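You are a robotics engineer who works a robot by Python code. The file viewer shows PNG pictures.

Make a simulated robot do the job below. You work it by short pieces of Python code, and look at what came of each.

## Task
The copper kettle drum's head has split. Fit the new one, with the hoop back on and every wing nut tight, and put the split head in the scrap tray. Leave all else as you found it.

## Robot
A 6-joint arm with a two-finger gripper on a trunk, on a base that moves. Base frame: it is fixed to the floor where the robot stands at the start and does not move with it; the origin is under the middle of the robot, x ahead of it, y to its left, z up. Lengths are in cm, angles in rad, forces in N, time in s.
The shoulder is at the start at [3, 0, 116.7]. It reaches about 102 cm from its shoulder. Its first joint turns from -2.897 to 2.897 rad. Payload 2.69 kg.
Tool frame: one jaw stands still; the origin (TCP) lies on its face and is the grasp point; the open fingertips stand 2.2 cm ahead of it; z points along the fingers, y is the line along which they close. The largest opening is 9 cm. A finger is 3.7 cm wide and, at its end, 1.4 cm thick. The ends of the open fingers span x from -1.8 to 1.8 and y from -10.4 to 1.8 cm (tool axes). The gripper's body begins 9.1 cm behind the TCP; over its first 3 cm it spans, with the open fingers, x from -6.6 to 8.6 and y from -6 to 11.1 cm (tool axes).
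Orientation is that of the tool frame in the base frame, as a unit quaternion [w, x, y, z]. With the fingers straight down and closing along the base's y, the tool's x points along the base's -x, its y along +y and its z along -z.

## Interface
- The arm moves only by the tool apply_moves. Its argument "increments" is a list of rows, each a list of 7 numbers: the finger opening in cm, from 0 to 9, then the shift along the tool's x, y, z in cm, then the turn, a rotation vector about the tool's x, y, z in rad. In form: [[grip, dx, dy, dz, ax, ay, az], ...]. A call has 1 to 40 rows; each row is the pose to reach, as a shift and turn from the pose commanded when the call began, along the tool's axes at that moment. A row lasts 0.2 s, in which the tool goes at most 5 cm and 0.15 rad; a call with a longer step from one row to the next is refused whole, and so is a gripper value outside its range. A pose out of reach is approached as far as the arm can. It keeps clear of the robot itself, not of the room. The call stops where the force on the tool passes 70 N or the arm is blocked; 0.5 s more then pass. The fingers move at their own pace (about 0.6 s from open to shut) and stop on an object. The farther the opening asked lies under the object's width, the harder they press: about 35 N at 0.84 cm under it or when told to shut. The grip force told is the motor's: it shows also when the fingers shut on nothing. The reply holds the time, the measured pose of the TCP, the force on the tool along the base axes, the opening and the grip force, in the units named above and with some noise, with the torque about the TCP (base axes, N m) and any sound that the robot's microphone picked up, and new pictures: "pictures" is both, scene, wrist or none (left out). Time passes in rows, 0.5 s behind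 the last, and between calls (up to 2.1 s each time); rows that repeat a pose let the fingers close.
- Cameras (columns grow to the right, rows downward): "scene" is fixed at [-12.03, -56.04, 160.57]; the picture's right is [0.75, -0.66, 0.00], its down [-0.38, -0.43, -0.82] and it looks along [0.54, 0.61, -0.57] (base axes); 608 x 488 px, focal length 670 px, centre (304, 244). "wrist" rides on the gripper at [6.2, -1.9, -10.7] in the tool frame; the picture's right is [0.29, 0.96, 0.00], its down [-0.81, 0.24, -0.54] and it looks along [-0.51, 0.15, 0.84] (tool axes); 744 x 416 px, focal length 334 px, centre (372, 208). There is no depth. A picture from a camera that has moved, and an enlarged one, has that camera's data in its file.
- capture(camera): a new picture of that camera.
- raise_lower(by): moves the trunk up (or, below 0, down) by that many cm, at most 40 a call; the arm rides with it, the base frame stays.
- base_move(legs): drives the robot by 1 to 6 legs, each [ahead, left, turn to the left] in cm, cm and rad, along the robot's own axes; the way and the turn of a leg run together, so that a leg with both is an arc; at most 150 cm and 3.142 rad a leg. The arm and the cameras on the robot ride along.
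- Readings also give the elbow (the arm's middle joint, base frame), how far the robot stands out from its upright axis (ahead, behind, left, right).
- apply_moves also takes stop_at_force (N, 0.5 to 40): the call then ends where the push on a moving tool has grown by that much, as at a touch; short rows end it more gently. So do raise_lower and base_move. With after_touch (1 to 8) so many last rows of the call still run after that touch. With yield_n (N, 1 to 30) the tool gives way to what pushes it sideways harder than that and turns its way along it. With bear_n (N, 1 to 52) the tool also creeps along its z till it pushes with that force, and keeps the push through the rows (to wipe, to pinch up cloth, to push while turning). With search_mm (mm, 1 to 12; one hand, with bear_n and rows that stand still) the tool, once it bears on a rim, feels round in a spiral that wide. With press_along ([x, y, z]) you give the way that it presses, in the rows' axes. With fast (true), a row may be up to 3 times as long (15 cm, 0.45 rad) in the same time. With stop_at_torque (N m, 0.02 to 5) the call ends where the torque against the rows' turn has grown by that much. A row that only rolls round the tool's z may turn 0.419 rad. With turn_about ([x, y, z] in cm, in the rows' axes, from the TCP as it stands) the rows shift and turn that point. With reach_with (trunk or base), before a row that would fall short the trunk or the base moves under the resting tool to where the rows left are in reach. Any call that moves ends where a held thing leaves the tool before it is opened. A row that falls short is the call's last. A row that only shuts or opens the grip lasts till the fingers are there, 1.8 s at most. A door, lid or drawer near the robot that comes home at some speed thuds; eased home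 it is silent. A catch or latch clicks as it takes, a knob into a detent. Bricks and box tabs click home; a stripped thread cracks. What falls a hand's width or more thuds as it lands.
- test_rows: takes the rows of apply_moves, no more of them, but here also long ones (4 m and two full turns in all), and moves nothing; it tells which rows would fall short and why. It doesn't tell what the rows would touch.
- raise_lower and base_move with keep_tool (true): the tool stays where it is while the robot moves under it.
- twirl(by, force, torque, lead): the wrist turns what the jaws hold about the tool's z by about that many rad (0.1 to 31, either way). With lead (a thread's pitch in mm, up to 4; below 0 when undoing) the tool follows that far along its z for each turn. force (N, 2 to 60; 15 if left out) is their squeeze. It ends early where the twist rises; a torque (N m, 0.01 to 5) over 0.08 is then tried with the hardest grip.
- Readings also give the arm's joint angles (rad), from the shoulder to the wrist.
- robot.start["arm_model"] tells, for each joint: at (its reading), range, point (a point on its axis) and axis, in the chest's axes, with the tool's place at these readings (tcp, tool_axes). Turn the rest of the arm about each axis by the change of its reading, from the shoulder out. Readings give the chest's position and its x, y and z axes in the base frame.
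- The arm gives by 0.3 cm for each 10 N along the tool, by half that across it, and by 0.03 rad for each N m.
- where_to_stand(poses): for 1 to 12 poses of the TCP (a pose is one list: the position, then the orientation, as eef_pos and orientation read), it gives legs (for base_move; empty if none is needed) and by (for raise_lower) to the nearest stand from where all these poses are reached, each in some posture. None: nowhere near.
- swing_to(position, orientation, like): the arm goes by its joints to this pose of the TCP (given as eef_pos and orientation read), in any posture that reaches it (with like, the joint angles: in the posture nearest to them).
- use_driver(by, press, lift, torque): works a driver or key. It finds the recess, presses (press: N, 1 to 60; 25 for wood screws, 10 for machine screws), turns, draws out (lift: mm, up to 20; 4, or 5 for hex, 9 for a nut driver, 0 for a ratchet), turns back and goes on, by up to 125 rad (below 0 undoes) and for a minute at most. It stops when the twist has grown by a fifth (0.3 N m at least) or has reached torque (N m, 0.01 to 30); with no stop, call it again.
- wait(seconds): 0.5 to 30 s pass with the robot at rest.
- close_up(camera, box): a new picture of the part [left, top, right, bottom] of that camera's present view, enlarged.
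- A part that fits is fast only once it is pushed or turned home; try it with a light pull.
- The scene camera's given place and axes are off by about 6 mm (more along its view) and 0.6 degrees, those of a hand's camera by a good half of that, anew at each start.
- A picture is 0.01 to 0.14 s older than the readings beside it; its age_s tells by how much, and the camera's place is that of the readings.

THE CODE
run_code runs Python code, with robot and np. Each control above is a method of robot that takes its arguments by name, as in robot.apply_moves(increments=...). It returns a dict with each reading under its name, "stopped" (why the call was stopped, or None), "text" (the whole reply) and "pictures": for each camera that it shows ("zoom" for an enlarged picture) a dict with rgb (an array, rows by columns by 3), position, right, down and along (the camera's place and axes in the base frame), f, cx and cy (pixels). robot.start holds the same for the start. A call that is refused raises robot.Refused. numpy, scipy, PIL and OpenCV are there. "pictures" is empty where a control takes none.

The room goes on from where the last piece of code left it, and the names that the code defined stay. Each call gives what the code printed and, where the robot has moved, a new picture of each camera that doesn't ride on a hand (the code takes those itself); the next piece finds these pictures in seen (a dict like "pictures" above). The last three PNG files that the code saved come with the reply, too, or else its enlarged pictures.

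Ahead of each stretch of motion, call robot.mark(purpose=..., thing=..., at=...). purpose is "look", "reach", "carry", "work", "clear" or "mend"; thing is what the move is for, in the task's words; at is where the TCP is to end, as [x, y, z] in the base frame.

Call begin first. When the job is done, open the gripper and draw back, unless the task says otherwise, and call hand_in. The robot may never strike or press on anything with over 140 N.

Request:
begin()

```text
The code runs in /workdir/runs/start0.
time: 0.0
eef_pos: [29.88, 34.31, 102.11]
orientation: [-0.001, 0.0, 1.0, -0.001]
contact_force: [0.2, -0.6, 0.4]
wrist_torque: [0.0, -0.01, 0.01]
opening: 9.03
finger_force: 0.0
joint angles: [-0.908, 0.349, 0.0, 2.143, 0.0, 0.648, 0.909]
elbow: [13.91, 14.11, 153.31]
trunk travel left (down, up): [-23.6, 30.4]
robot x, y, heading: [0.07, -0.03, -0.0]
stands out: [37.9, 27.0, 46.1, 27.0]
chest position: [0.18, 0.28, 116.6]
chest axes: [[1.0, 0.0, -0.0017], [0.0, 1.0, -0.0017], [0.0017, 0.0017, 1.0]]
at 0 s; pictures: scene
```

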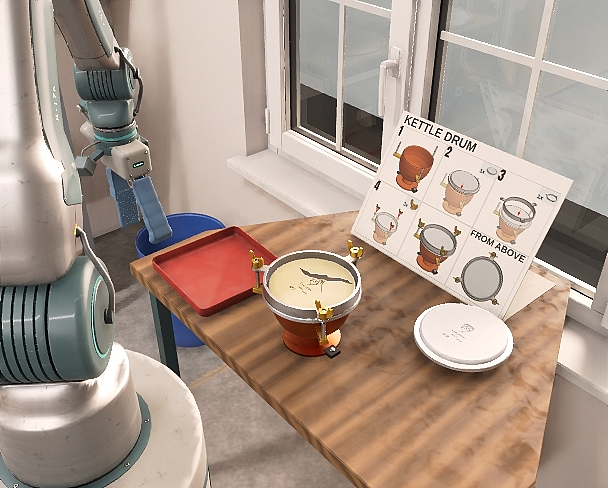

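```python
print(robot.start.keys())
print(robot.start['arm_model'])
r=robot.close_up(camera='scene',box=[350,100,580,320])
r=robot.close_up(camera='scene',box=[240,230,380,370])
r=robot.close_up(camera='scene',box=[400,280,530,390])
print(r['text'])
```

```text
dict_keys(['stopped', 'text', 'time', 'eef_pos', 'orientation', 'contact_force', 'wrist_torque', 'opening', 'finger_force', 'joint angles', 'elbow', 'trunk travel left (down, up)', 'robot x, y, heading', 'stands out', 'chest position', 'chest axes', 'pictures', 'arm_model'])
{'at': [-0.90827, 0.34976, 0.0, 2.14326, -0.00035, 0.64769, 0.90862], 'range': [[-2.86234, 2.86234], [-1.46608, 2.05949], [0.0, 0.0], [0.03491, 2.56563], [-2.86234, 2.86234], [-2.00713, 2.00713], [-3.00197, 3.00197]], 'point': [[2.83, -0.17, -17.24], [2.8, -0.2, 0.07], [5.34, 3.07, 11.51], [13.57, 13.63, 36.86], [19.97, 21.83, 29.73], [29.47, 33.99, 9.48], [29.48, 34.01, 2.48]], 'axis': [[0.0017, 0.0017, -1.0], [-0.7885, 0.6151, -0.0003], [0.0, 0.0, 0.0], [-0.7885, 0.6151, -0.0003], [0.3729, 0.4776, -0.7955], [-0.7886, 0.6149, -0.0005], [0.0025, 0.0023, -1.0]], 'slides': [False, False, False, False, False, False, False], 'tcp': [29.52, 34.05, -14.32], 'tool_axes': [[-1.0, 0.0, -0.0025], [0.0, 1.0, 0.0023], [0.0025, 0.0023, -1.0]]}
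4.44 times; it has an f, cx and cy of its own
at 0 s; pictures: 002_zoom.png, 003_zoom.png, 004_zoom.png
```

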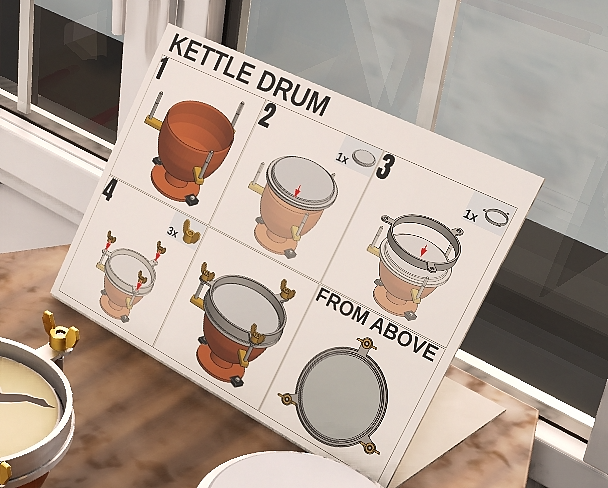

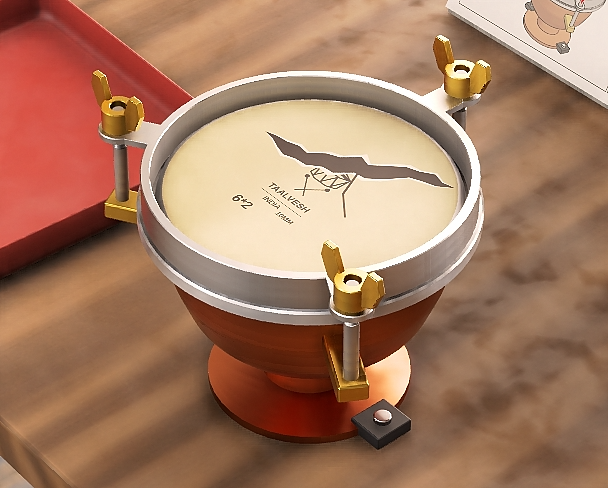

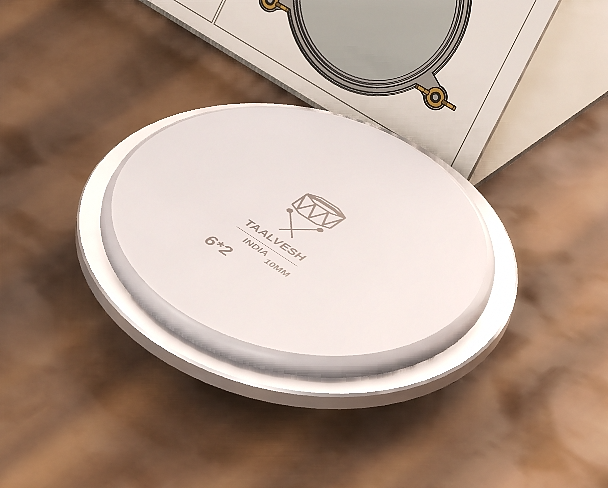

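```python
from PIL import Image
import cv2
def save(p,name,s=1):
    im=Image.fromarray(np.asarray(p['rgb']).astype(np.uint8))
    if s!=1: im=im.resize((int(im.width*s),int(im.height*s)),Image.LANCZOS)
    im.save(name)
def zoom(cam,box,name=None,s=1):
    r=robot.close_up(camera=cam,box=box)
    p=r['pictures']['zoom']
    if name: save(p,name,s)
    return p
z1=zoom('scene',[385,135,485,225],'a.png',1.6)
z2=zoom('scene',[455,180,565,315],'b.png',1.6)
r=robot.capture(camera='wrist')
w0=r['pictures']['wrist']; save(w0,'c.png',1.3)
print({k:v for k,v in w0.items() if k!='rgb'})
print({k:v for k,v in robot.start['pictures']['scene'].items() if k!='rgb'})
print({k:v for k,v in z1.items() if k!='rgb'})
```

```text
{'position': array([ 23.82,  32.59, 112.6 ]), 'right': array([-0.2882,  0.9576, -0.0011]), 'down': array([0.809 , 0.244 , 0.5347]), 'along': array([ 0.5123,  0.1532, -0.845 ]), 'f': 333.9, 'cx': 372.0, 'cy': 208.0, 'age_s': 0.021}
{'position': array([-12.03, -56.04, 160.57]), 'right': array([ 0.75  , -0.6615,  0.    ]), 'down': array([-0.3786, -0.4293, -0.82  ]), 'along': array([ 0.5424,  0.615 , -0.5724]), 'f': 670.4, 'cx': 304.0, 'cy': 244.0, 'age_s': 0.022}
{'position': array([-12.03, -56.04, 160.57]), 'right': array([ 0.75  , -0.6615,  0.    ]), 'down': array([-0.3786, -0.4293, -0.82  ]), 'along': array([ 0.5424,  0.615 , -0.5724]), 'f': 3635.0, 'cx': -406.3, 'cy': 591.0, 'age_s': 0.022}
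at 0 s; pictures: a.png, b.png, c.png
```

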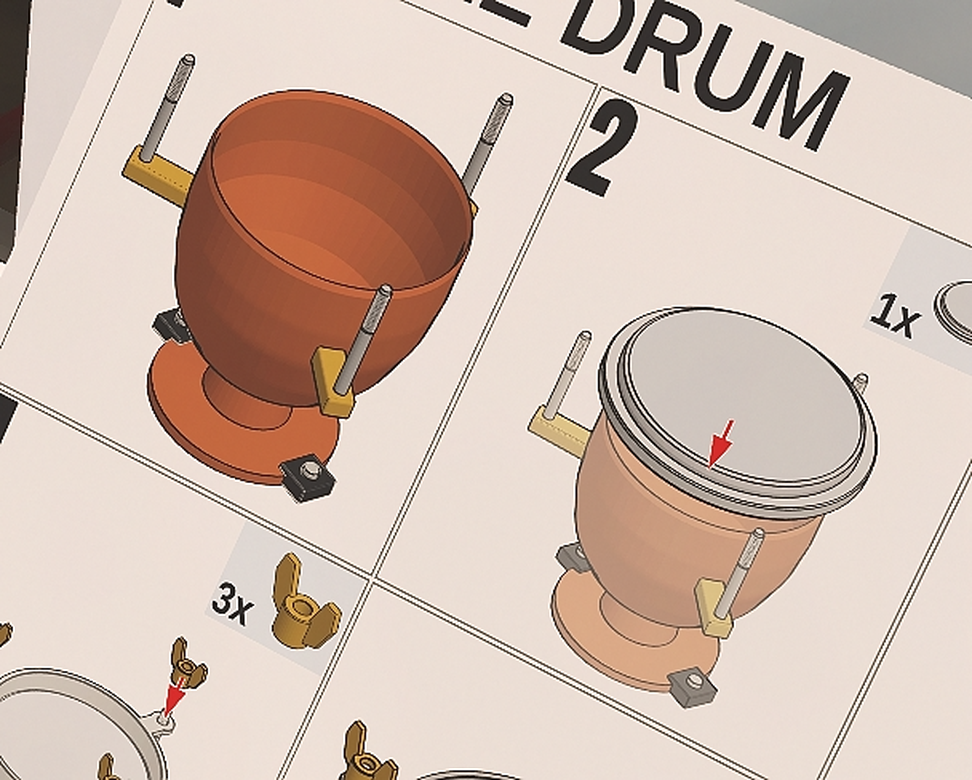

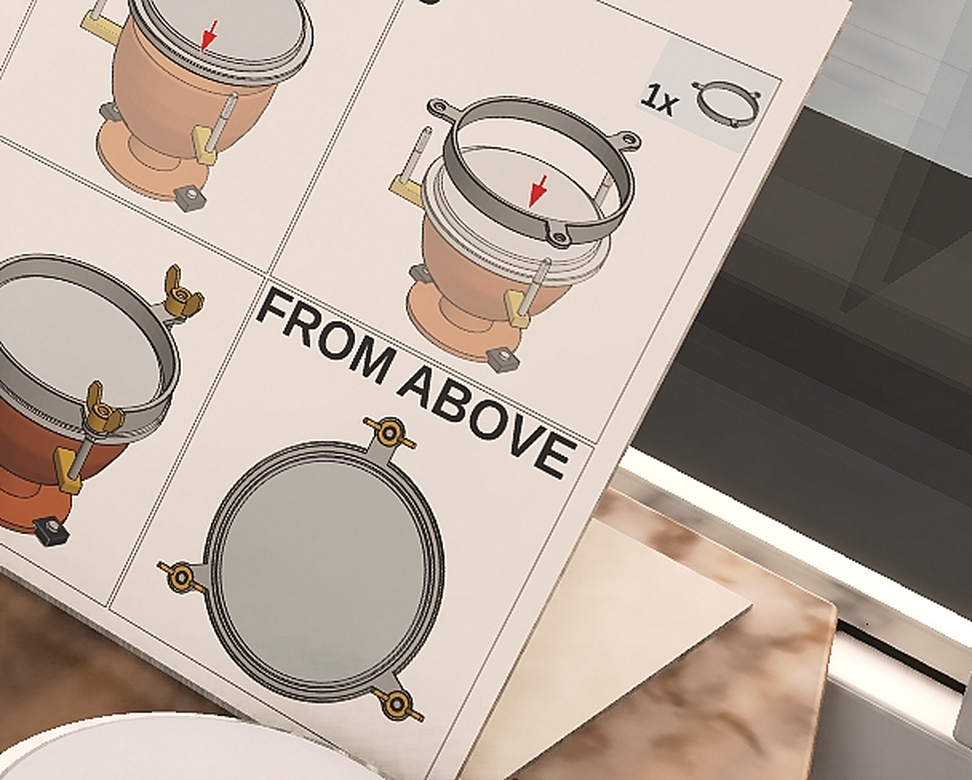

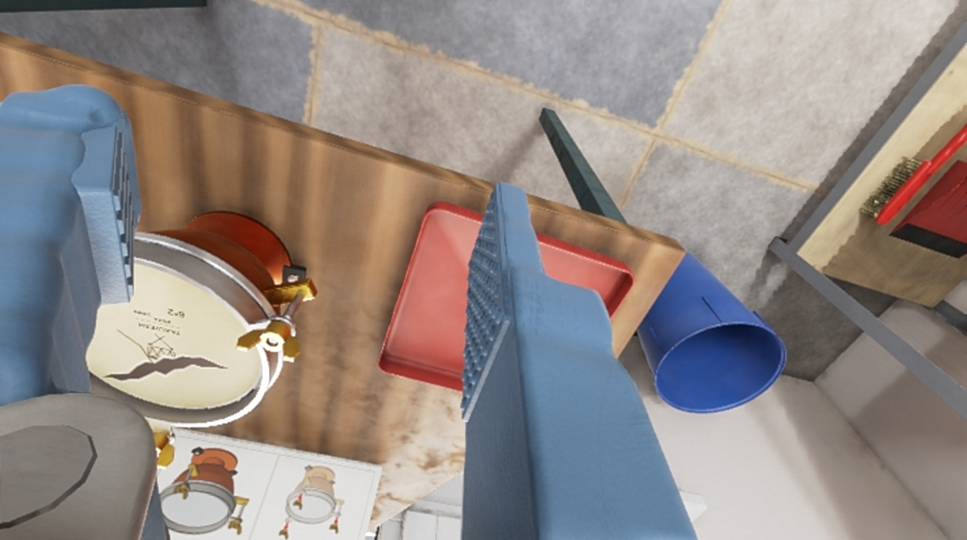

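```python
wz=zoom('wrist',[160,200,260,300],'a.png',1.5)
sA=zoom('scene',[240,235,320,305],'b.png',1.6)
wz2=zoom('wrist',[50,150,290,380],'c.png',1.5)
print(wz['rgb'].shape,sA['rgb'].shape,wz2['rgb'].shape)
```

```text
(416, 744, 3) (488, 608, 3) (416, 744, 3)
at 0 s; pictures: a.png, b.png, c.png
```

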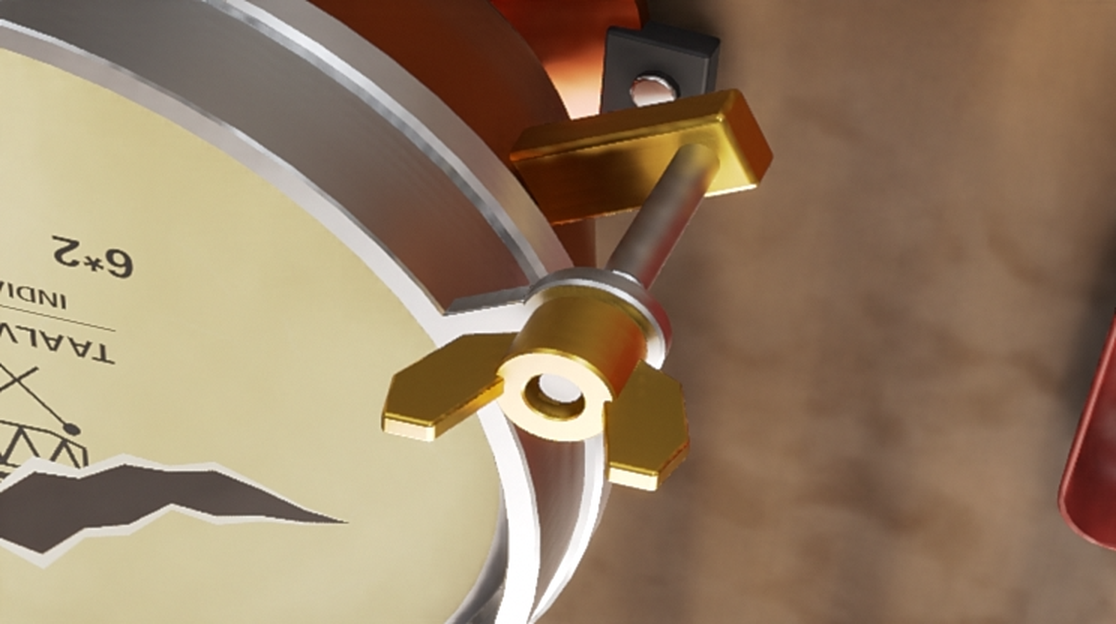

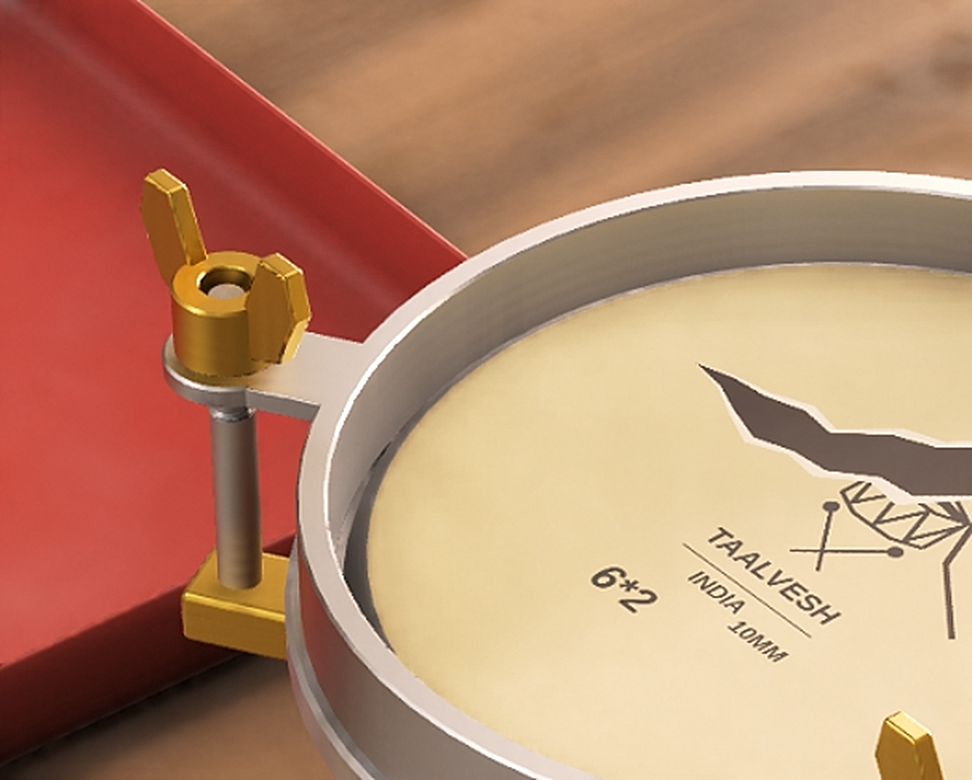

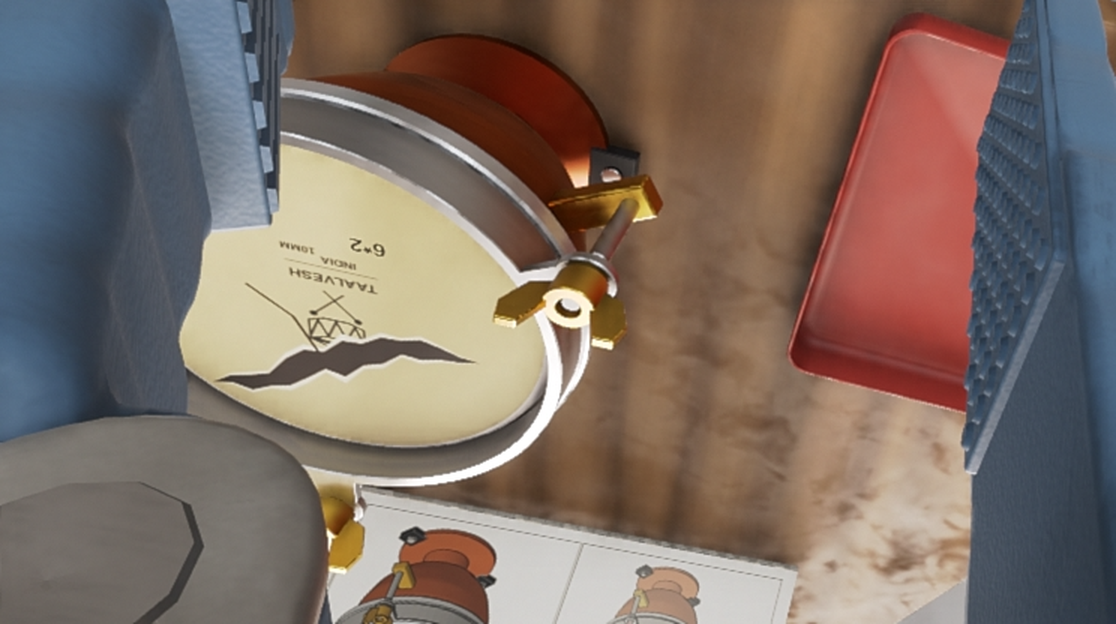

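```python
from scipy.spatial.transform import Rotation as Rot
from scipy.optimize import least_squares
np.set_printoptions(precision=3,suppress=True,linewidth=150)
def ray(p,u,v,s=1):
    u=u/s; v=v/s
    d=p['along']+p['right']*(u-p['cx'])/p['f']+p['down']*(v-p['cy'])/p['f']
    return np.array(p['position'],float),d/np.linalg.norm(d)
def tri(*rays):
    A=np.zeros((3,3));b=np.zeros(3)
    for o,d in rays:
        M=np.eye(3)-np.outer(d,d);A+=M;b+=M@o
    x=np.linalg.solve(A,b)
    return x,[round(float(np.linalg.norm(np.cross(x-o,d))),2) for o,d in rays]
def onz(p,u,v,z,s=1):
    o,d=ray(p,u,v,s); return o+d*(z-o[2])/d[2]
def proj(p,X,s=1):
    X=np.asarray(X,float)-p['position']
    z=X@p['along']
    return np.stack([(p['cx']+p['f']*(X@p['right'])/z)*s,(p['cy']+p['f']*(X@p['down'])/z)*s],-1)
S0=robot.start['pictures']['scene']
print('nutA top',tri(ray(wz,554,396,1.5),ray(sA,224,283,1.6)))
print('crack tip',tri(ray(wz,349,522,1.5),ray(sA,697,363,1.6)))
print('wing1',tri(ray(wz,409,429,1.5),ray(sA,281,265,1.6)))
print('wing2',tri(ray(wz,633,479,1.5),ray(sA,163,180,1.6)))
print('dot',tri(ray(wz,71,430,1.5),ray(sA,831,507,1.6)))
print('stud foot',tri(ray(wz,697,158,1.5),ray(sA,239,578,1.6)))
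print('table corner',tri(ray(w0,681,243,1.3),ray(S0,129,264)))
sB=zoom('scene',[330,230,380,280],'a.png',1.6)
sC=zoom('scene',[295,290,355,362],'b.png',1.6)
sT=zoom('scene',[120,205,300,330],'c.png',1.6)
```

```text
nutA top (array([47.558, 24.028, 88.506]), [0.95, 0.95])
crack tip (array([54.135, 19.839, 86.   ]), [0.96, 0.96])
wing1 (array([47.564, 22.494, 89.709]), [0.93, 0.93])
wing2 (array([47.568, 25.623, 89.749]), [0.95, 0.95])
dot (array([53.24 , 15.436, 85.993]), [0.97, 0.97])
stud foot (array([47.656, 23.991, 82.244]), [0.96, 0.96])
table corner (array([38.582, 59.4  , 71.629]), [0.62, 0.62])
at 0 s; pictures: a.png, b.png, c.png
```

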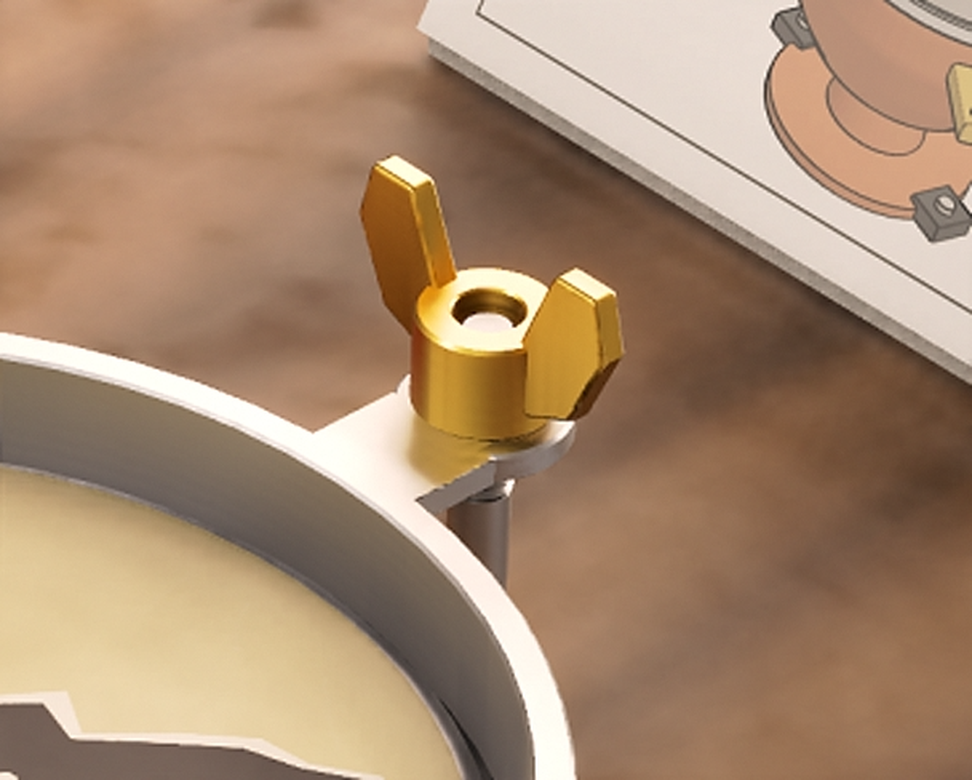

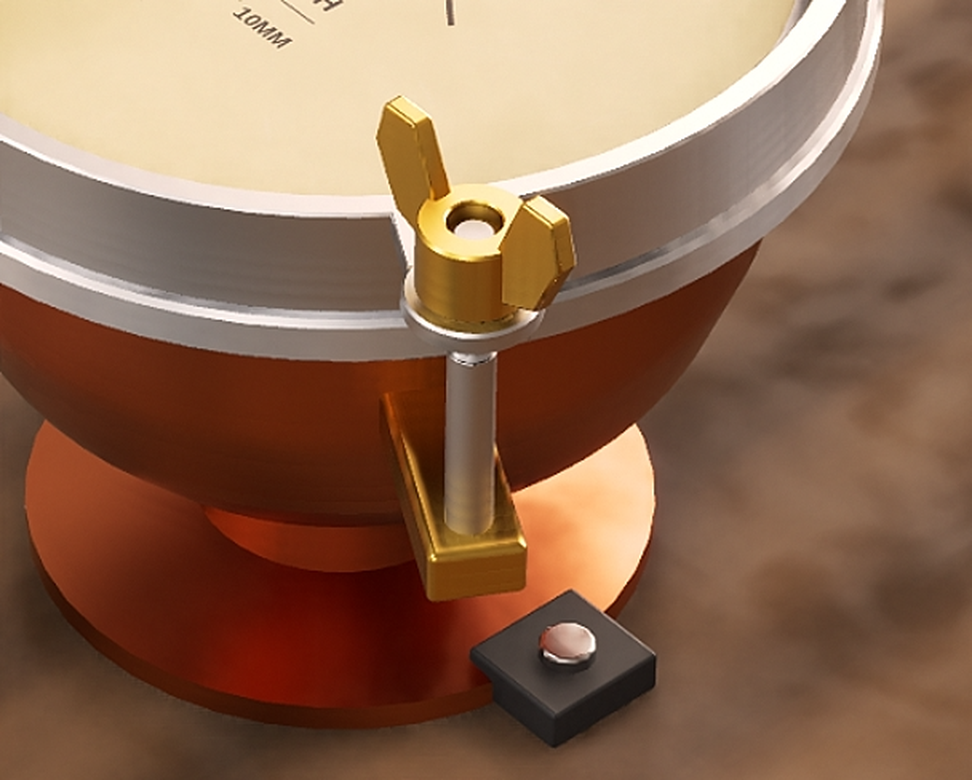

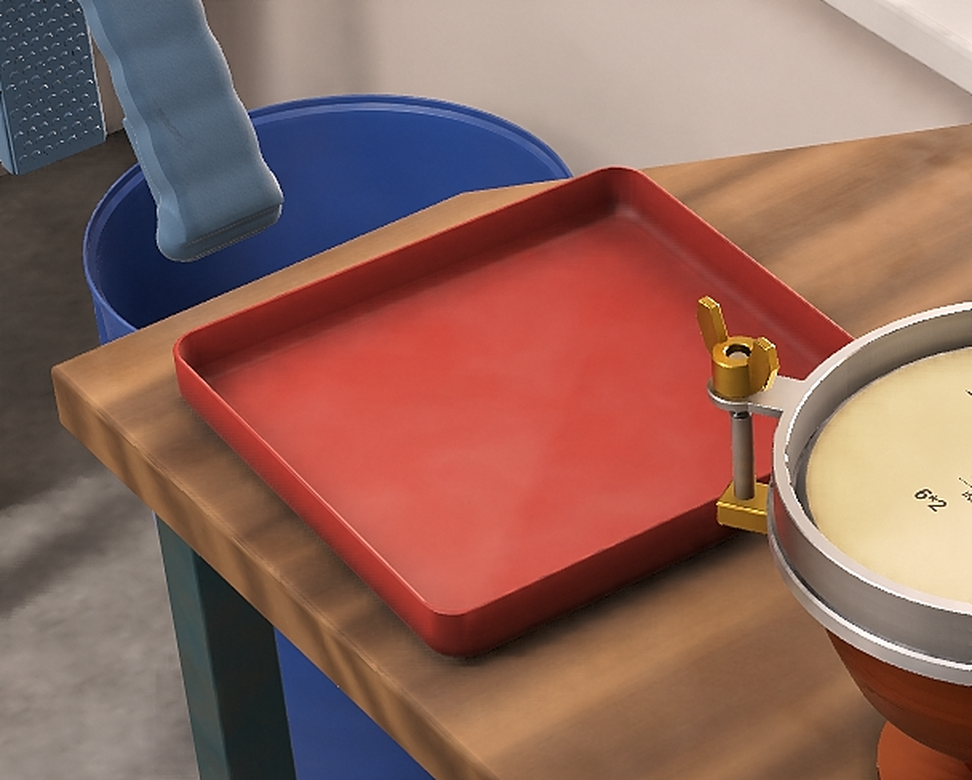

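```python
z=88.5
A=onz(sA,224,283,z,1.6);B=onz(sB,489,311,z,1.6);C=onz(sC,475,220,z,1.6)
print(A,B,C,(A+B+C)/3,np.linalg.norm(A-B),np.linalg.norm(B-C),np.linalg.norm(A-C))
for n,(p,a,b) in dict(A=(sA,(281,265),(163,180)),B=(sB,(585,284),(402,170)),C=(sC,(545,210),(407,109))).items():
    w1=onz(p,*a,z+1.2,1.6);w2=onz(p,*b,z+1.2,1.6);print(n,w1,w2,np.degrees(np.arctan2(*(w2-w1)[1::-1])),np.linalg.norm(w2-w1))
zt=73
print('tray',[onz(sT,u,v,zt+2.5,1.6) for u,v in [(170,342),(620,162),(445,620)]])
print('table',[onz(S0,u,v,zt) for u,v in [(129,264),(355,487),(536,487),(570,287),(360,210)]])
print('card',[onz(S0,u,v,zt) for u,v in [(351,232),(500,320),(556,286)]])
print('newhead',onz(S0,464,333,zt+5))
print('foot',onz(sC,340,510,zt,1.6),onz(sC,553,745,zt,1.6))
f1=zoom('scene',[85,130,195,255],'a.png',1.6)
f2=zoom('wrist',[300,120,500,340],'b.png',1.5)
f3=zoom('wrist',[0,50,200,260],'c.png',1.5)
```

```text
[46.36  23.204 88.5  ] [62.112 13.677 88.5  ] [46.121  4.934 88.5  ] [51.531 13.938 88.5  ] 18.40837161249392 18.225353382077543 18.272065141735084
A [46.376 21.664 89.7  ] [46.394 24.778 89.7  ] 89.66320703613403 3.114515637428332
B [62.108 12.159 89.7  ] [62.152 15.254 89.7  ] 89.18427440581516 3.0952629123941544
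C [46.093  3.394 89.7  ] [46.133  6.498 89.7  ] 89.2528412741515 3.104438835507304
tray [array([40.368, 52.957, 75.5  ]), array([61.587, 51.62 , 75.5  ]), array([38.951, 31.626, 75.5  ])]
table [array([37.168, 57.647, 73.   ]), array([ 34.515, -14.847,  73.   ]), array([ 54.906, -32.832,  73.   ]), array([102.26 , -10.504,  73.   ]), array([90.955, 39.895, 73.   ])]
card [array([82.454, 34.448, 73.   ]), array([82.567, -6.957, 73.   ]), array([100.365,  -8.385,  73.   ])]
newhead [69.313 -7.543 78.   ]
foot [51.554 13.898 73.   ] [50.386  7.21  73.   ]
at 0 s; pictures: a.png, b.png, c.png
```

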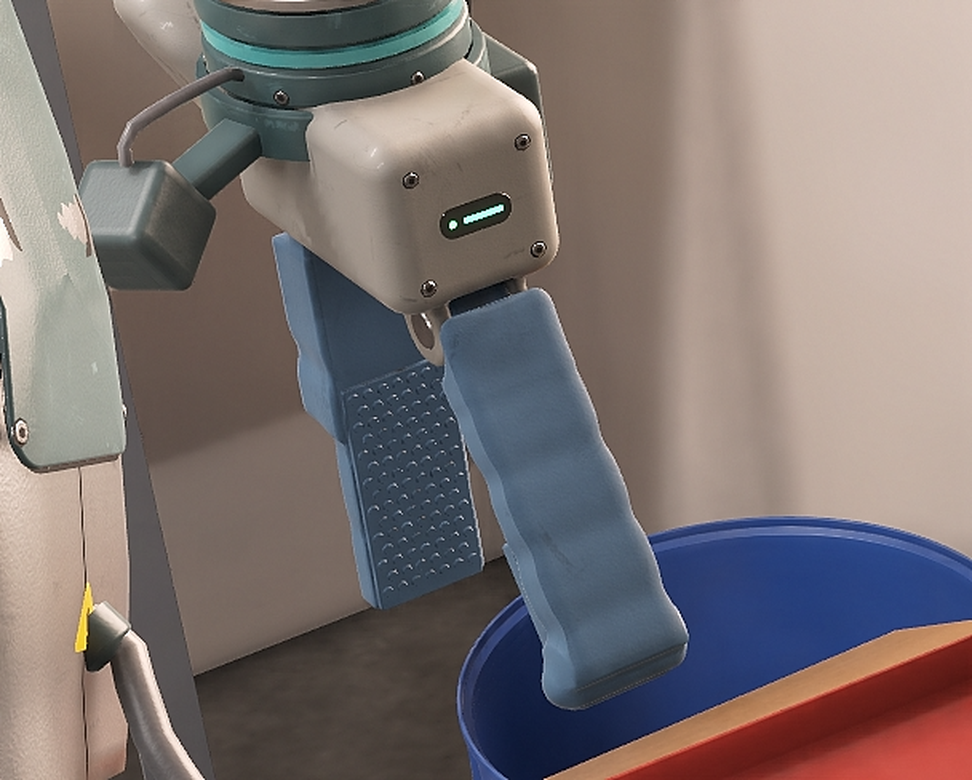

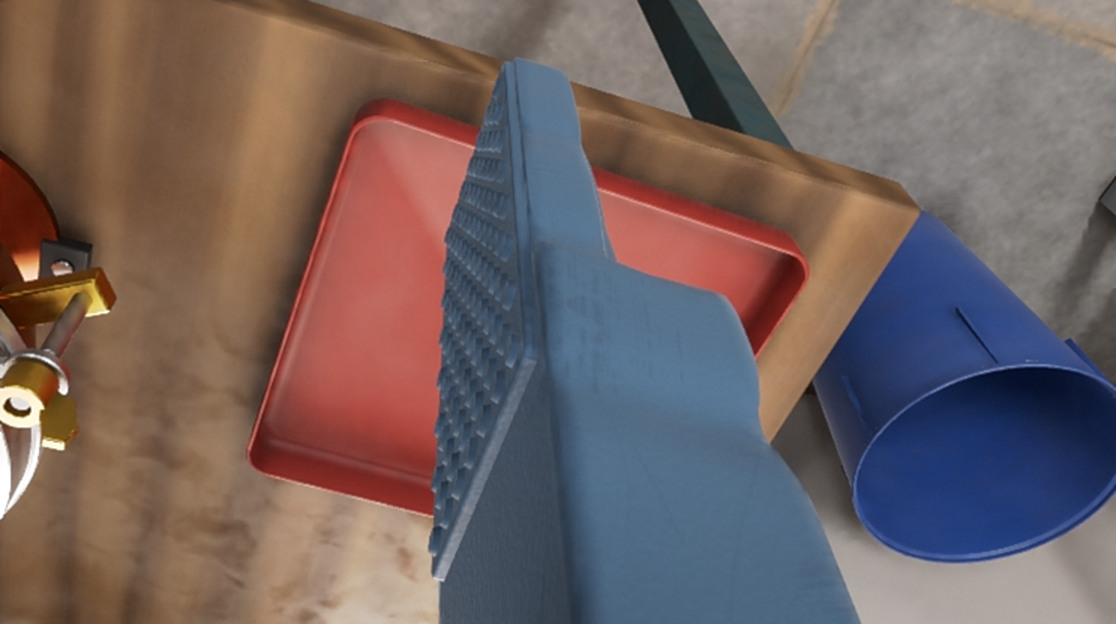

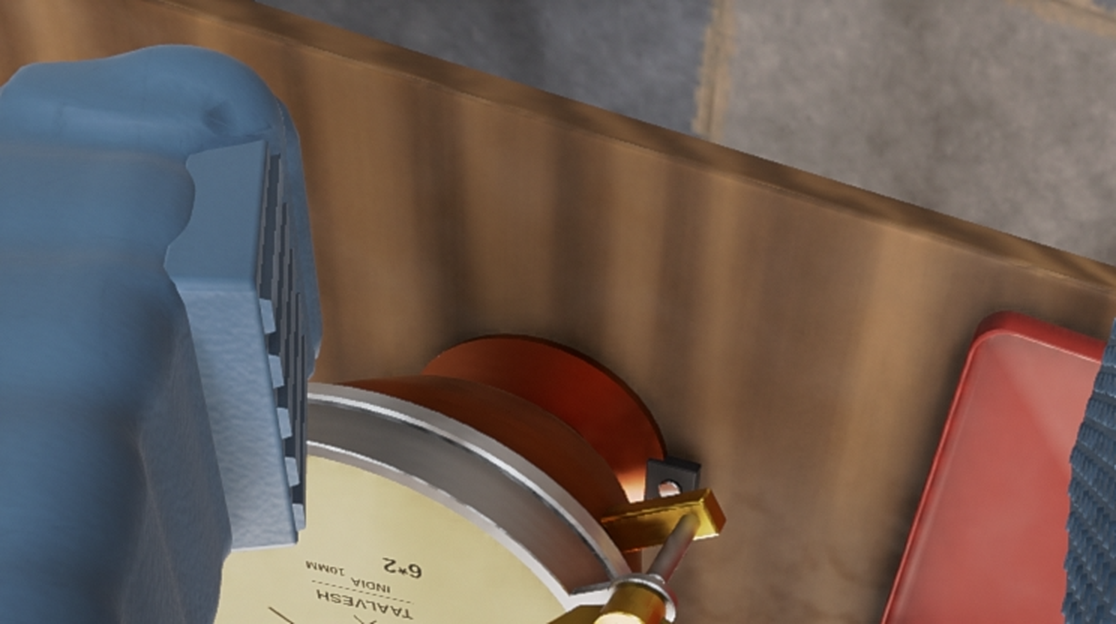

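```python
sD=zoom('scene',[248,236,372,330],'a.png',2)
sN=zoom('scene',[408,292,520,382],'b.png',2)
sK=zoom('scene',[435,160,490,220],'c.png',2)
```

```text
at 0 s; pictures: a.png, b.png, c.png
```

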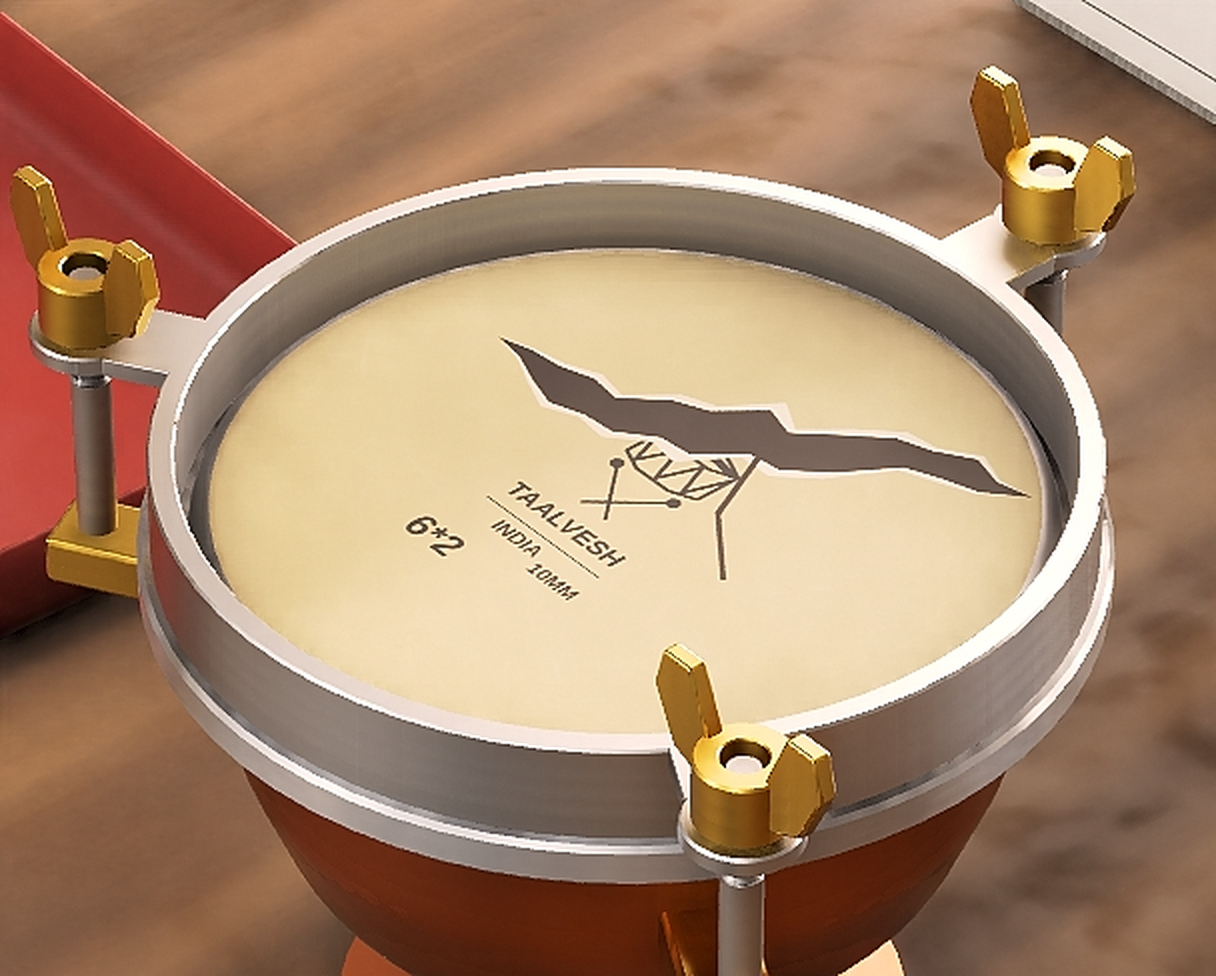

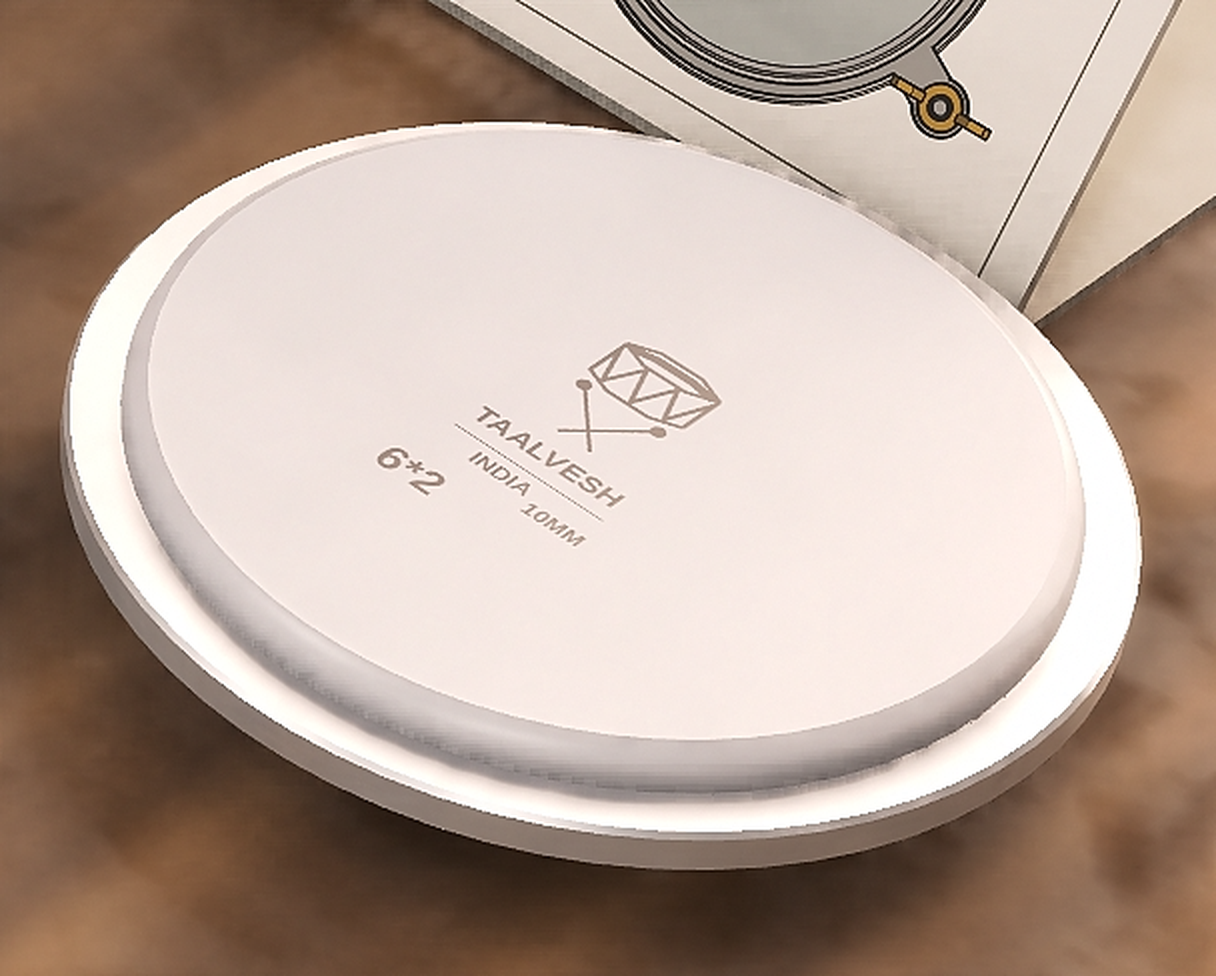

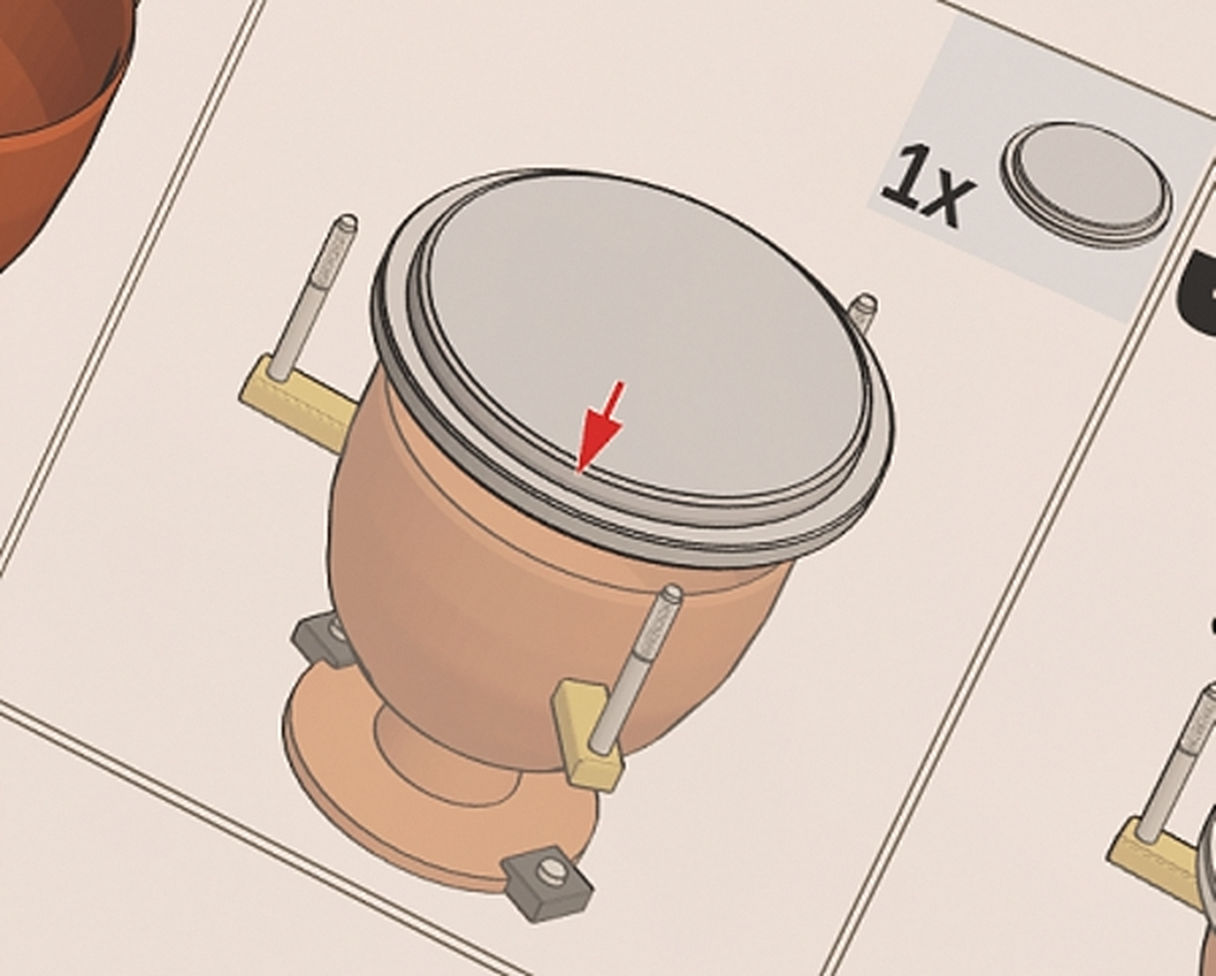

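```python
cS=((A+B+C)/3)[:2]
def fit_rz(p,pts,s,c,z0=86):
    def f(q):
        return [np.linalg.norm(onz(p,u,v,q[1],s)[:2]-c)-q[0] for u,v in pts]
    r=least_squares(f,[8,z0]);return r.x,np.abs(r.fun).max()
def fit_c(p,pts,s,z):
    P=np.array([onz(p,u,v,z,s)[:2] for u,v in pts])
    r=least_squares(lambda q:np.linalg.norm(P-q[:2],axis=1)-q[2],[*P.mean(0),8]);return r.x,np.abs(r.fun).max()
ho=[(630,168),(300,245),(146,462),(250,645),(600,752),(1000,655),(1108,465),(940,241)]
hi=[(630,181),(320,254),(175,460),(600,733),(1080,460),(900,242),(300,655)]
print('hoop outer',fit_rz(sD,ho,2,cS),fit_c(sD,ho,2,87.2))
print('hoop inner',fit_rz(sD,hi,2,cS))
print('hoop bottom',fit_rz(sD,[(146,570),(250,728),(400,805),(600,838),(900,795),(1050,678)],2,cS))
print('ring top',fit_rz(sD,[(138,580),(250,742),(400,818),(600,853),(900,810),(1114,560)],2,cS))
print('ring bottom',fit_rz(sD,[(160,675),(245,770),(400,850),(600,884),(900,838),(1005,773),(1090,665)],2,cS))
print('membrane',fit_rz(sD,[(210,500),(630,250),(1041,500),(350,308),(900,306)],2,cS))
nr=[(68,420),(500,121),(1141,555),(690,835),(300,735),(150,235),(1050,345),(1000,760)]
for z in [76,78,80,82]:
    print(z,'new ring',fit_c(sN,nr,2,z), np.linalg.norm(onz(sN,584,385,z,2)-onz(sN,658,433,z,2)),np.linalg.norm(onz(sN,455,424,z,2)-onz(sN,603,520,z,2)))
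print(np.linalg.norm(onz(sD,617,463,86,2)-onz(sD,673,503,86,2)),np.linalg.norm(onz(sD,487,495,86,2)-onz(sD,599,577,86,2)))
```

```text
hoop outer (array([ 8.706, 87.065]), np.float64(0.1310042999756913)) (array([51.441, 13.784,  8.69 ]), np.float64(0.1301420966779947))
hoop inner (array([ 8.197, 87.087]), np.float64(0.09567709700286287))
hoop bottom (array([ 8.805, 85.252]), np.float64(0.12919706135603448))
ring top (array([ 8.976, 85.086]), np.float64(0.13119932568797665))
ring bottom (array([ 8.959, 84.357]), np.float64(0.08002951614282772))
membrane (array([ 7.609, 85.981]), np.float64(0.14595001833248666))
76 new ring (array([70.86 , -6.44 ,  8.917]), np.float64(0.0834968639624396)) 1.5954241838650443 3.1581901161050903
78 new ring (array([68.9  , -7.613,  8.706]), np.float64(0.0815222426621034)) 1.5576939205597293 3.0835019260588616
80 new ring (array([66.94 , -8.786,  8.495]), np.float64(0.07954762132458448)) 1.5199636572544142 3.0088137360126264
82 new ring (array([64.98 , -9.959,  8.285]), np.float64(0.07757299991785338)) 1.4822333939491064 2.9341255459663835
1.55597228891823 3.1238200530124063
at 0 s; pictures: none, as the robot has not moved
```

```python
for i in range(4):
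    r=robot.capture(camera='wrist'); p=r['pictures']['wrist']
    print(r.keys() if i==0 else '',r['text'],p['position'],p['right'],p['along'])
print(robot.start['eef_pos'],robot.start['orientation'],robot.start['joint angles'])
print(robot.test_rows(increments=[[3,-17,-10,2,0,0,1.57]]))
print([m for m in dir(robot) if not m.startswith('_')])
```

```text
dict_keys(['stopped', 'text', 'taken', 'pictures']) taken [ 23.82  32.59 112.6 ] [-0.288  0.958 -0.001] [ 0.512  0.153 -0.845]
 taken [ 23.82  32.59 112.6 ] [-0.288  0.958 -0.001] [ 0.512  0.153 -0.845]
 taken [ 23.82  32.59 112.6 ] [-0.288  0.958 -0.001] [ 0.512  0.153 -0.845]
 taken [ 23.82  32.59 112.6 ] [-0.288  0.958 -0.001] [ 0.512  0.153 -0.845]
[29.88, 34.31, 102.11] [-0.001, 0.0, 1.0, -0.001] [-0.908, 0.349, 0.0, 2.143, 0.0, 0.648, 0.909]
{'stopped': None, 'text': 'every row is in reach', 'every row is in reach': '', 'pictures': {}}
['Refused', 'start']
at 0 s; pictures: scene
```

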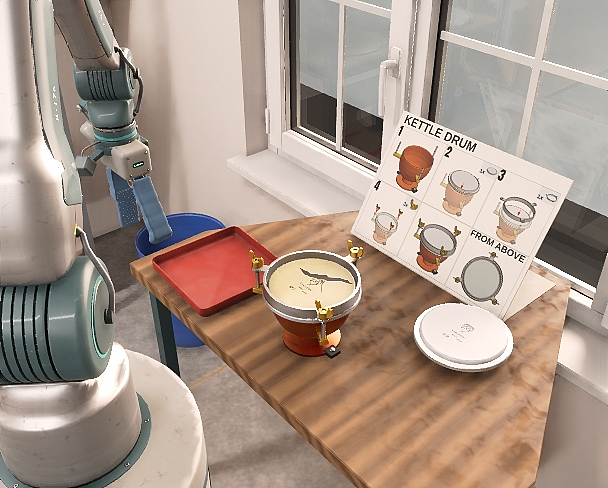

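```python
from scipy.spatial.transform import Slerp
from scipy.interpolate import PchipInterpolator
R0=np.diag([-1.,1,-1])
def Rz(a): return Rot.from_rotvec([0,0,a]).as_matrix()
def Rdown(psi): return Rz(psi)@R0
def q2R(q): return Rot.from_quat([q[1],q[2],q[3],q[0]]).as_matrix()
def R2q(R):
    q=Rot.from_matrix(R).as_quat(); return [float(q[3]),*map(float,q[:3])]
class St: pass
st=St(); st.p=np.array(robot.start['eef_pos'],float); st.R=R0.copy(); st.g=9.; st.last=robot.start
LOG=[]
def rows_of(poses,p0=None,Rr=None):
    p0=st.p if p0 is None else p0; Rr=st.R if Rr is None else Rr
    rows=[];prev=np.zeros(3)
    for g,p,R in poses:
        rv=Rot.from_matrix(Rr.T@R).as_rotvec(); n=np.linalg.norm(rv)
        if n>1e-6:
            alt=rv*(1-2*np.pi/n)
            if np.linalg.norm(alt-prev)<np.linalg.norm(rv-prev): rv=alt
        prev=rv
        rows.append([float(g),*[round(float(x),5) for x in Rr.T@(np.asarray(p)-p0)],*[round(float(x),6) for x in rv]])
    return rows
def show(r):
    R=q2R(r['orientation'])
    print('t',r['time'],'pos',r['eef_pos'],'dpos',np.array(r['eef_pos'])-st.p,'drot',Rot.from_matrix(R@st.R.T).as_rotvec(),'\n   F',r['contact_force'],'T',r['wrist_torque'],'open',r['opening'],'ff',r['finger_force'],'q',r['joint angles'],'STOP:',r['stopped'])
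    known={'stopped','text','time','eef_pos','orientation','contact_force','wrist_torque','opening','finger_force','joint angles','elbow','trunk travel left (down, up)','robot x, y, heading','stands out','chest position','chest axes','pictures'}
    ex={k:v for k,v in r.items() if k not in known}
    if ex: print('   ',ex)
def run(poses,quiet=False,**kw):
    r=robot.apply_moves(increments=rows_of(poses),**kw)
    if r['stopped']:
        st.p=np.array(r['eef_pos'],float); st.R=q2R(r['orientation']); st.g=poses[-1][0]
    else:
        st.g,st.p,st.R=poses[-1][0],np.array(poses[-1][1],float),poses[-1][2].copy()
    st.last=r; LOG.append((st.p.copy(),st.R.copy(),{k:v for k,v in r.items() if k!='pictures'}))
    if not quiet: show(r)
    return r
def path(wps,v=4.0,w=0.14,start=None,ramp=2.0):
    # wps: list of (g,p,R); smooth through-path with eased ends
    s0=(st.g,st.p,st.R) if start is None else start
    W=[s0]+[(g,np.array(p,float),R) for g,p,R in wps]
    t=[0]
    for a,b in zip(W,W[1:]):
        t.append(t[-1]+max(np.linalg.norm(b[1]-a[1])/v,Rot.from_matrix(a[2].T@b[2]).magnitude()/w,1.0))
    P=PchipInterpolator(t,[x[1] for x in W]); S=Slerp(t,Rot.from_matrix([x[2] for x in W]))
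    tt=np.linspace(0,t[-1],1500); PP=P(tt); RR=S(tt)
    ds=np.maximum(np.linalg.norm(np.diff(PP,axis=0),axis=1)/v,(RR[:-1].inv()*RR[1:]).magnitude()/w)
    ds=np.maximum(ds,0.8*np.diff(tt))
    s=np.r_[0,np.cumsum(ds)]; n=int(np.ceil(s[-1]+ramp))
    k=np.arange(n)+0.5; sp=np.minimum(1,np.minimum(k,n-k)/ramp) if ramp else np.ones(n)
    u=np.cumsum(sp)/sp.sum()*s[-1]; ti=np.clip(np.interp(u,s,tt),0,t[-1]); ti[-1]=t[-1]
    return [(W[max(1,min(len(W)-1,int(np.searchsorted(t,x-1e-9))))][0],P(x),S(x).as_matrix()) for x in ti]
def hold(n,g=None,at=None):
    a=(st.g,st.p,st.R) if at is None else at
    return [(a[0] if g is None else g,np.array(a[1]),a[2].copy())]*n
def mark(purpose,thing,at): robot.mark(purpose=purpose,thing=thing,at=[round(float(x),2) for x in at])
def cap(cam='wrist',name=None,s=1.5):
    p=robot.capture(camera=cam)['pictures'][cam]
    if name: save(p,name,s)
    return p
def camR(p): return np.array([p['right'],p['down'],p['along']]).T
tgt=np.array([48.6,24.2,99.5])
mark('reach','wing nut',[47.9,24.2,91])
r=run(path([(2.0,tgt,Rdown(-np.pi/2))]))
print(r['text'])
w1=cap('wrist','a.png')
print(st.R.T@(w1['position']-st.p), q2R(r['orientation']).T@(w1['position']-r['eef_pos']))
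```

```text
t 4.0 pos [48.56, 24.05, 99.46] dpos [-0.04 -0.15 -0.04] drot [0.003 0.    0.007] 
   F [0.1, 0.1, 0.0] T [0.0, 0.01, 0.0] open 1.99 ff 0.1 q [-0.487, 0.534, 0.0, 1.908, 0.003, 0.695, 2.049] STOP: None
    {"joints allow a turn about the tool's z of": [0.873, -5.061]}
time: 4.0
eef_pos: [48.56, 24.05, 99.46]
orientation: [-0.001, 0.705, 0.71, 0.001]
contact_force: [0.1, 0.1, 0.0]
wrist_torque: [0.0, 0.01, 0.0]
opening: 1.99
finger_force: 0.1
joint angles: [-0.487, 0.534, 0.0, 1.908, 0.003, 0.695, 2.049]
elbow: [24.33, 11.37, 149.27]
joints allow a turn about the tool's z of: [0.873, -5.061]
trunk travel left (down, up): [-23.6, 30.4]
robot x, y, heading: [0.07, -0.03, -0.0]
stands out: [60.3, 27.0, 32.8, 27.0]
chest position: [0.36, 0.16, 116.64]
chest axes: [[1.0, 0.0, -0.0028], [0.0, 1.0, -0.0013], [0.0028, 0.0013, 1.0]]
[  6.01  -1.84 -10.65] [  6.203  -1.756 -10.673]
at 4 s; pictures: scene, a.png
```

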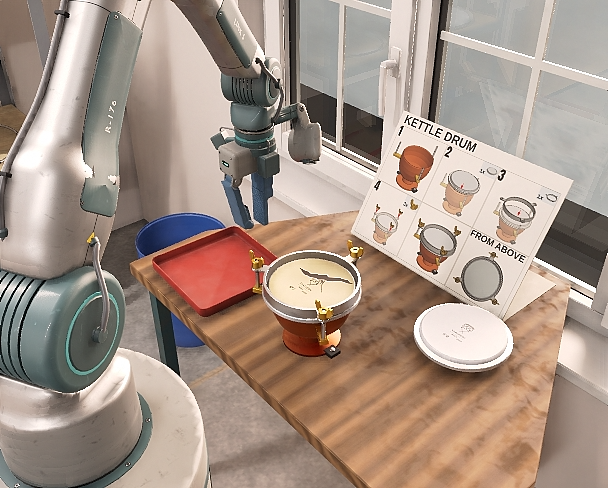

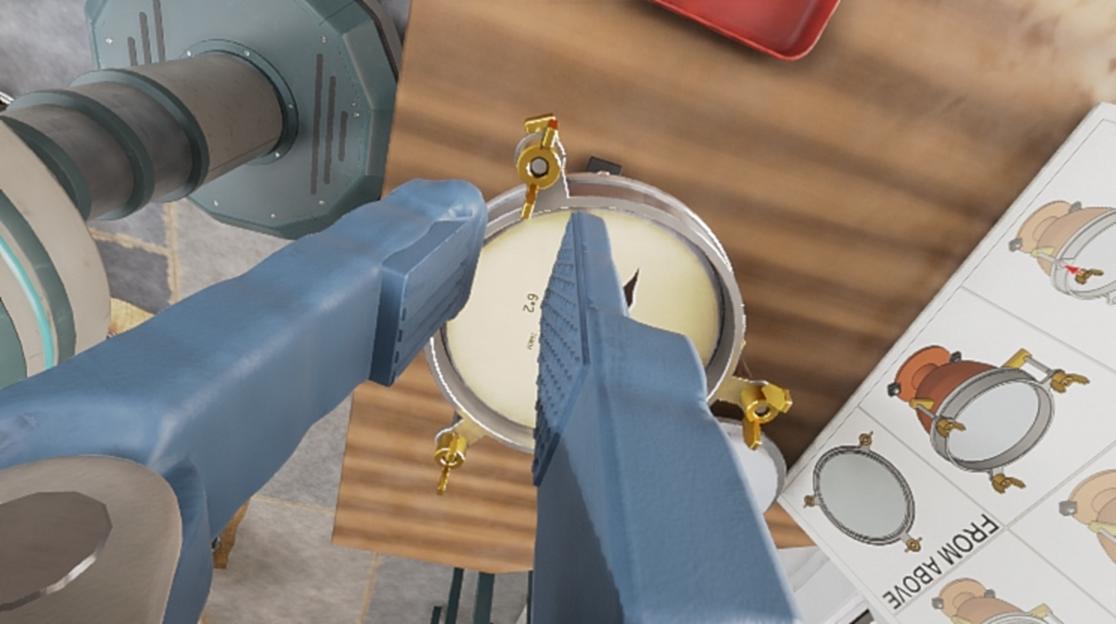

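```python
def zat(cam,uv,half,name=None,s=1.5):
    W,H=(744,416) if cam=='wrist' else (608,488)
    hx=half*W/H
    u=min(max(uv[0],hx),W-hx); v=min(max(uv[1],half),H-half)
    return zoom(cam,[int(round(u-hx)),int(round(v-half)),int(round(u+hx)),int(round(v+half))],name,s)
w1A=zat('wrist',(360,112),40,'a.png')
w1B=zat('wrist',(508,275),35,'b.png')
w1C=zat('wrist',(300,305),35,'c.png')
```

```text
at 4 s; pictures: a.png, b.png, c.png
```

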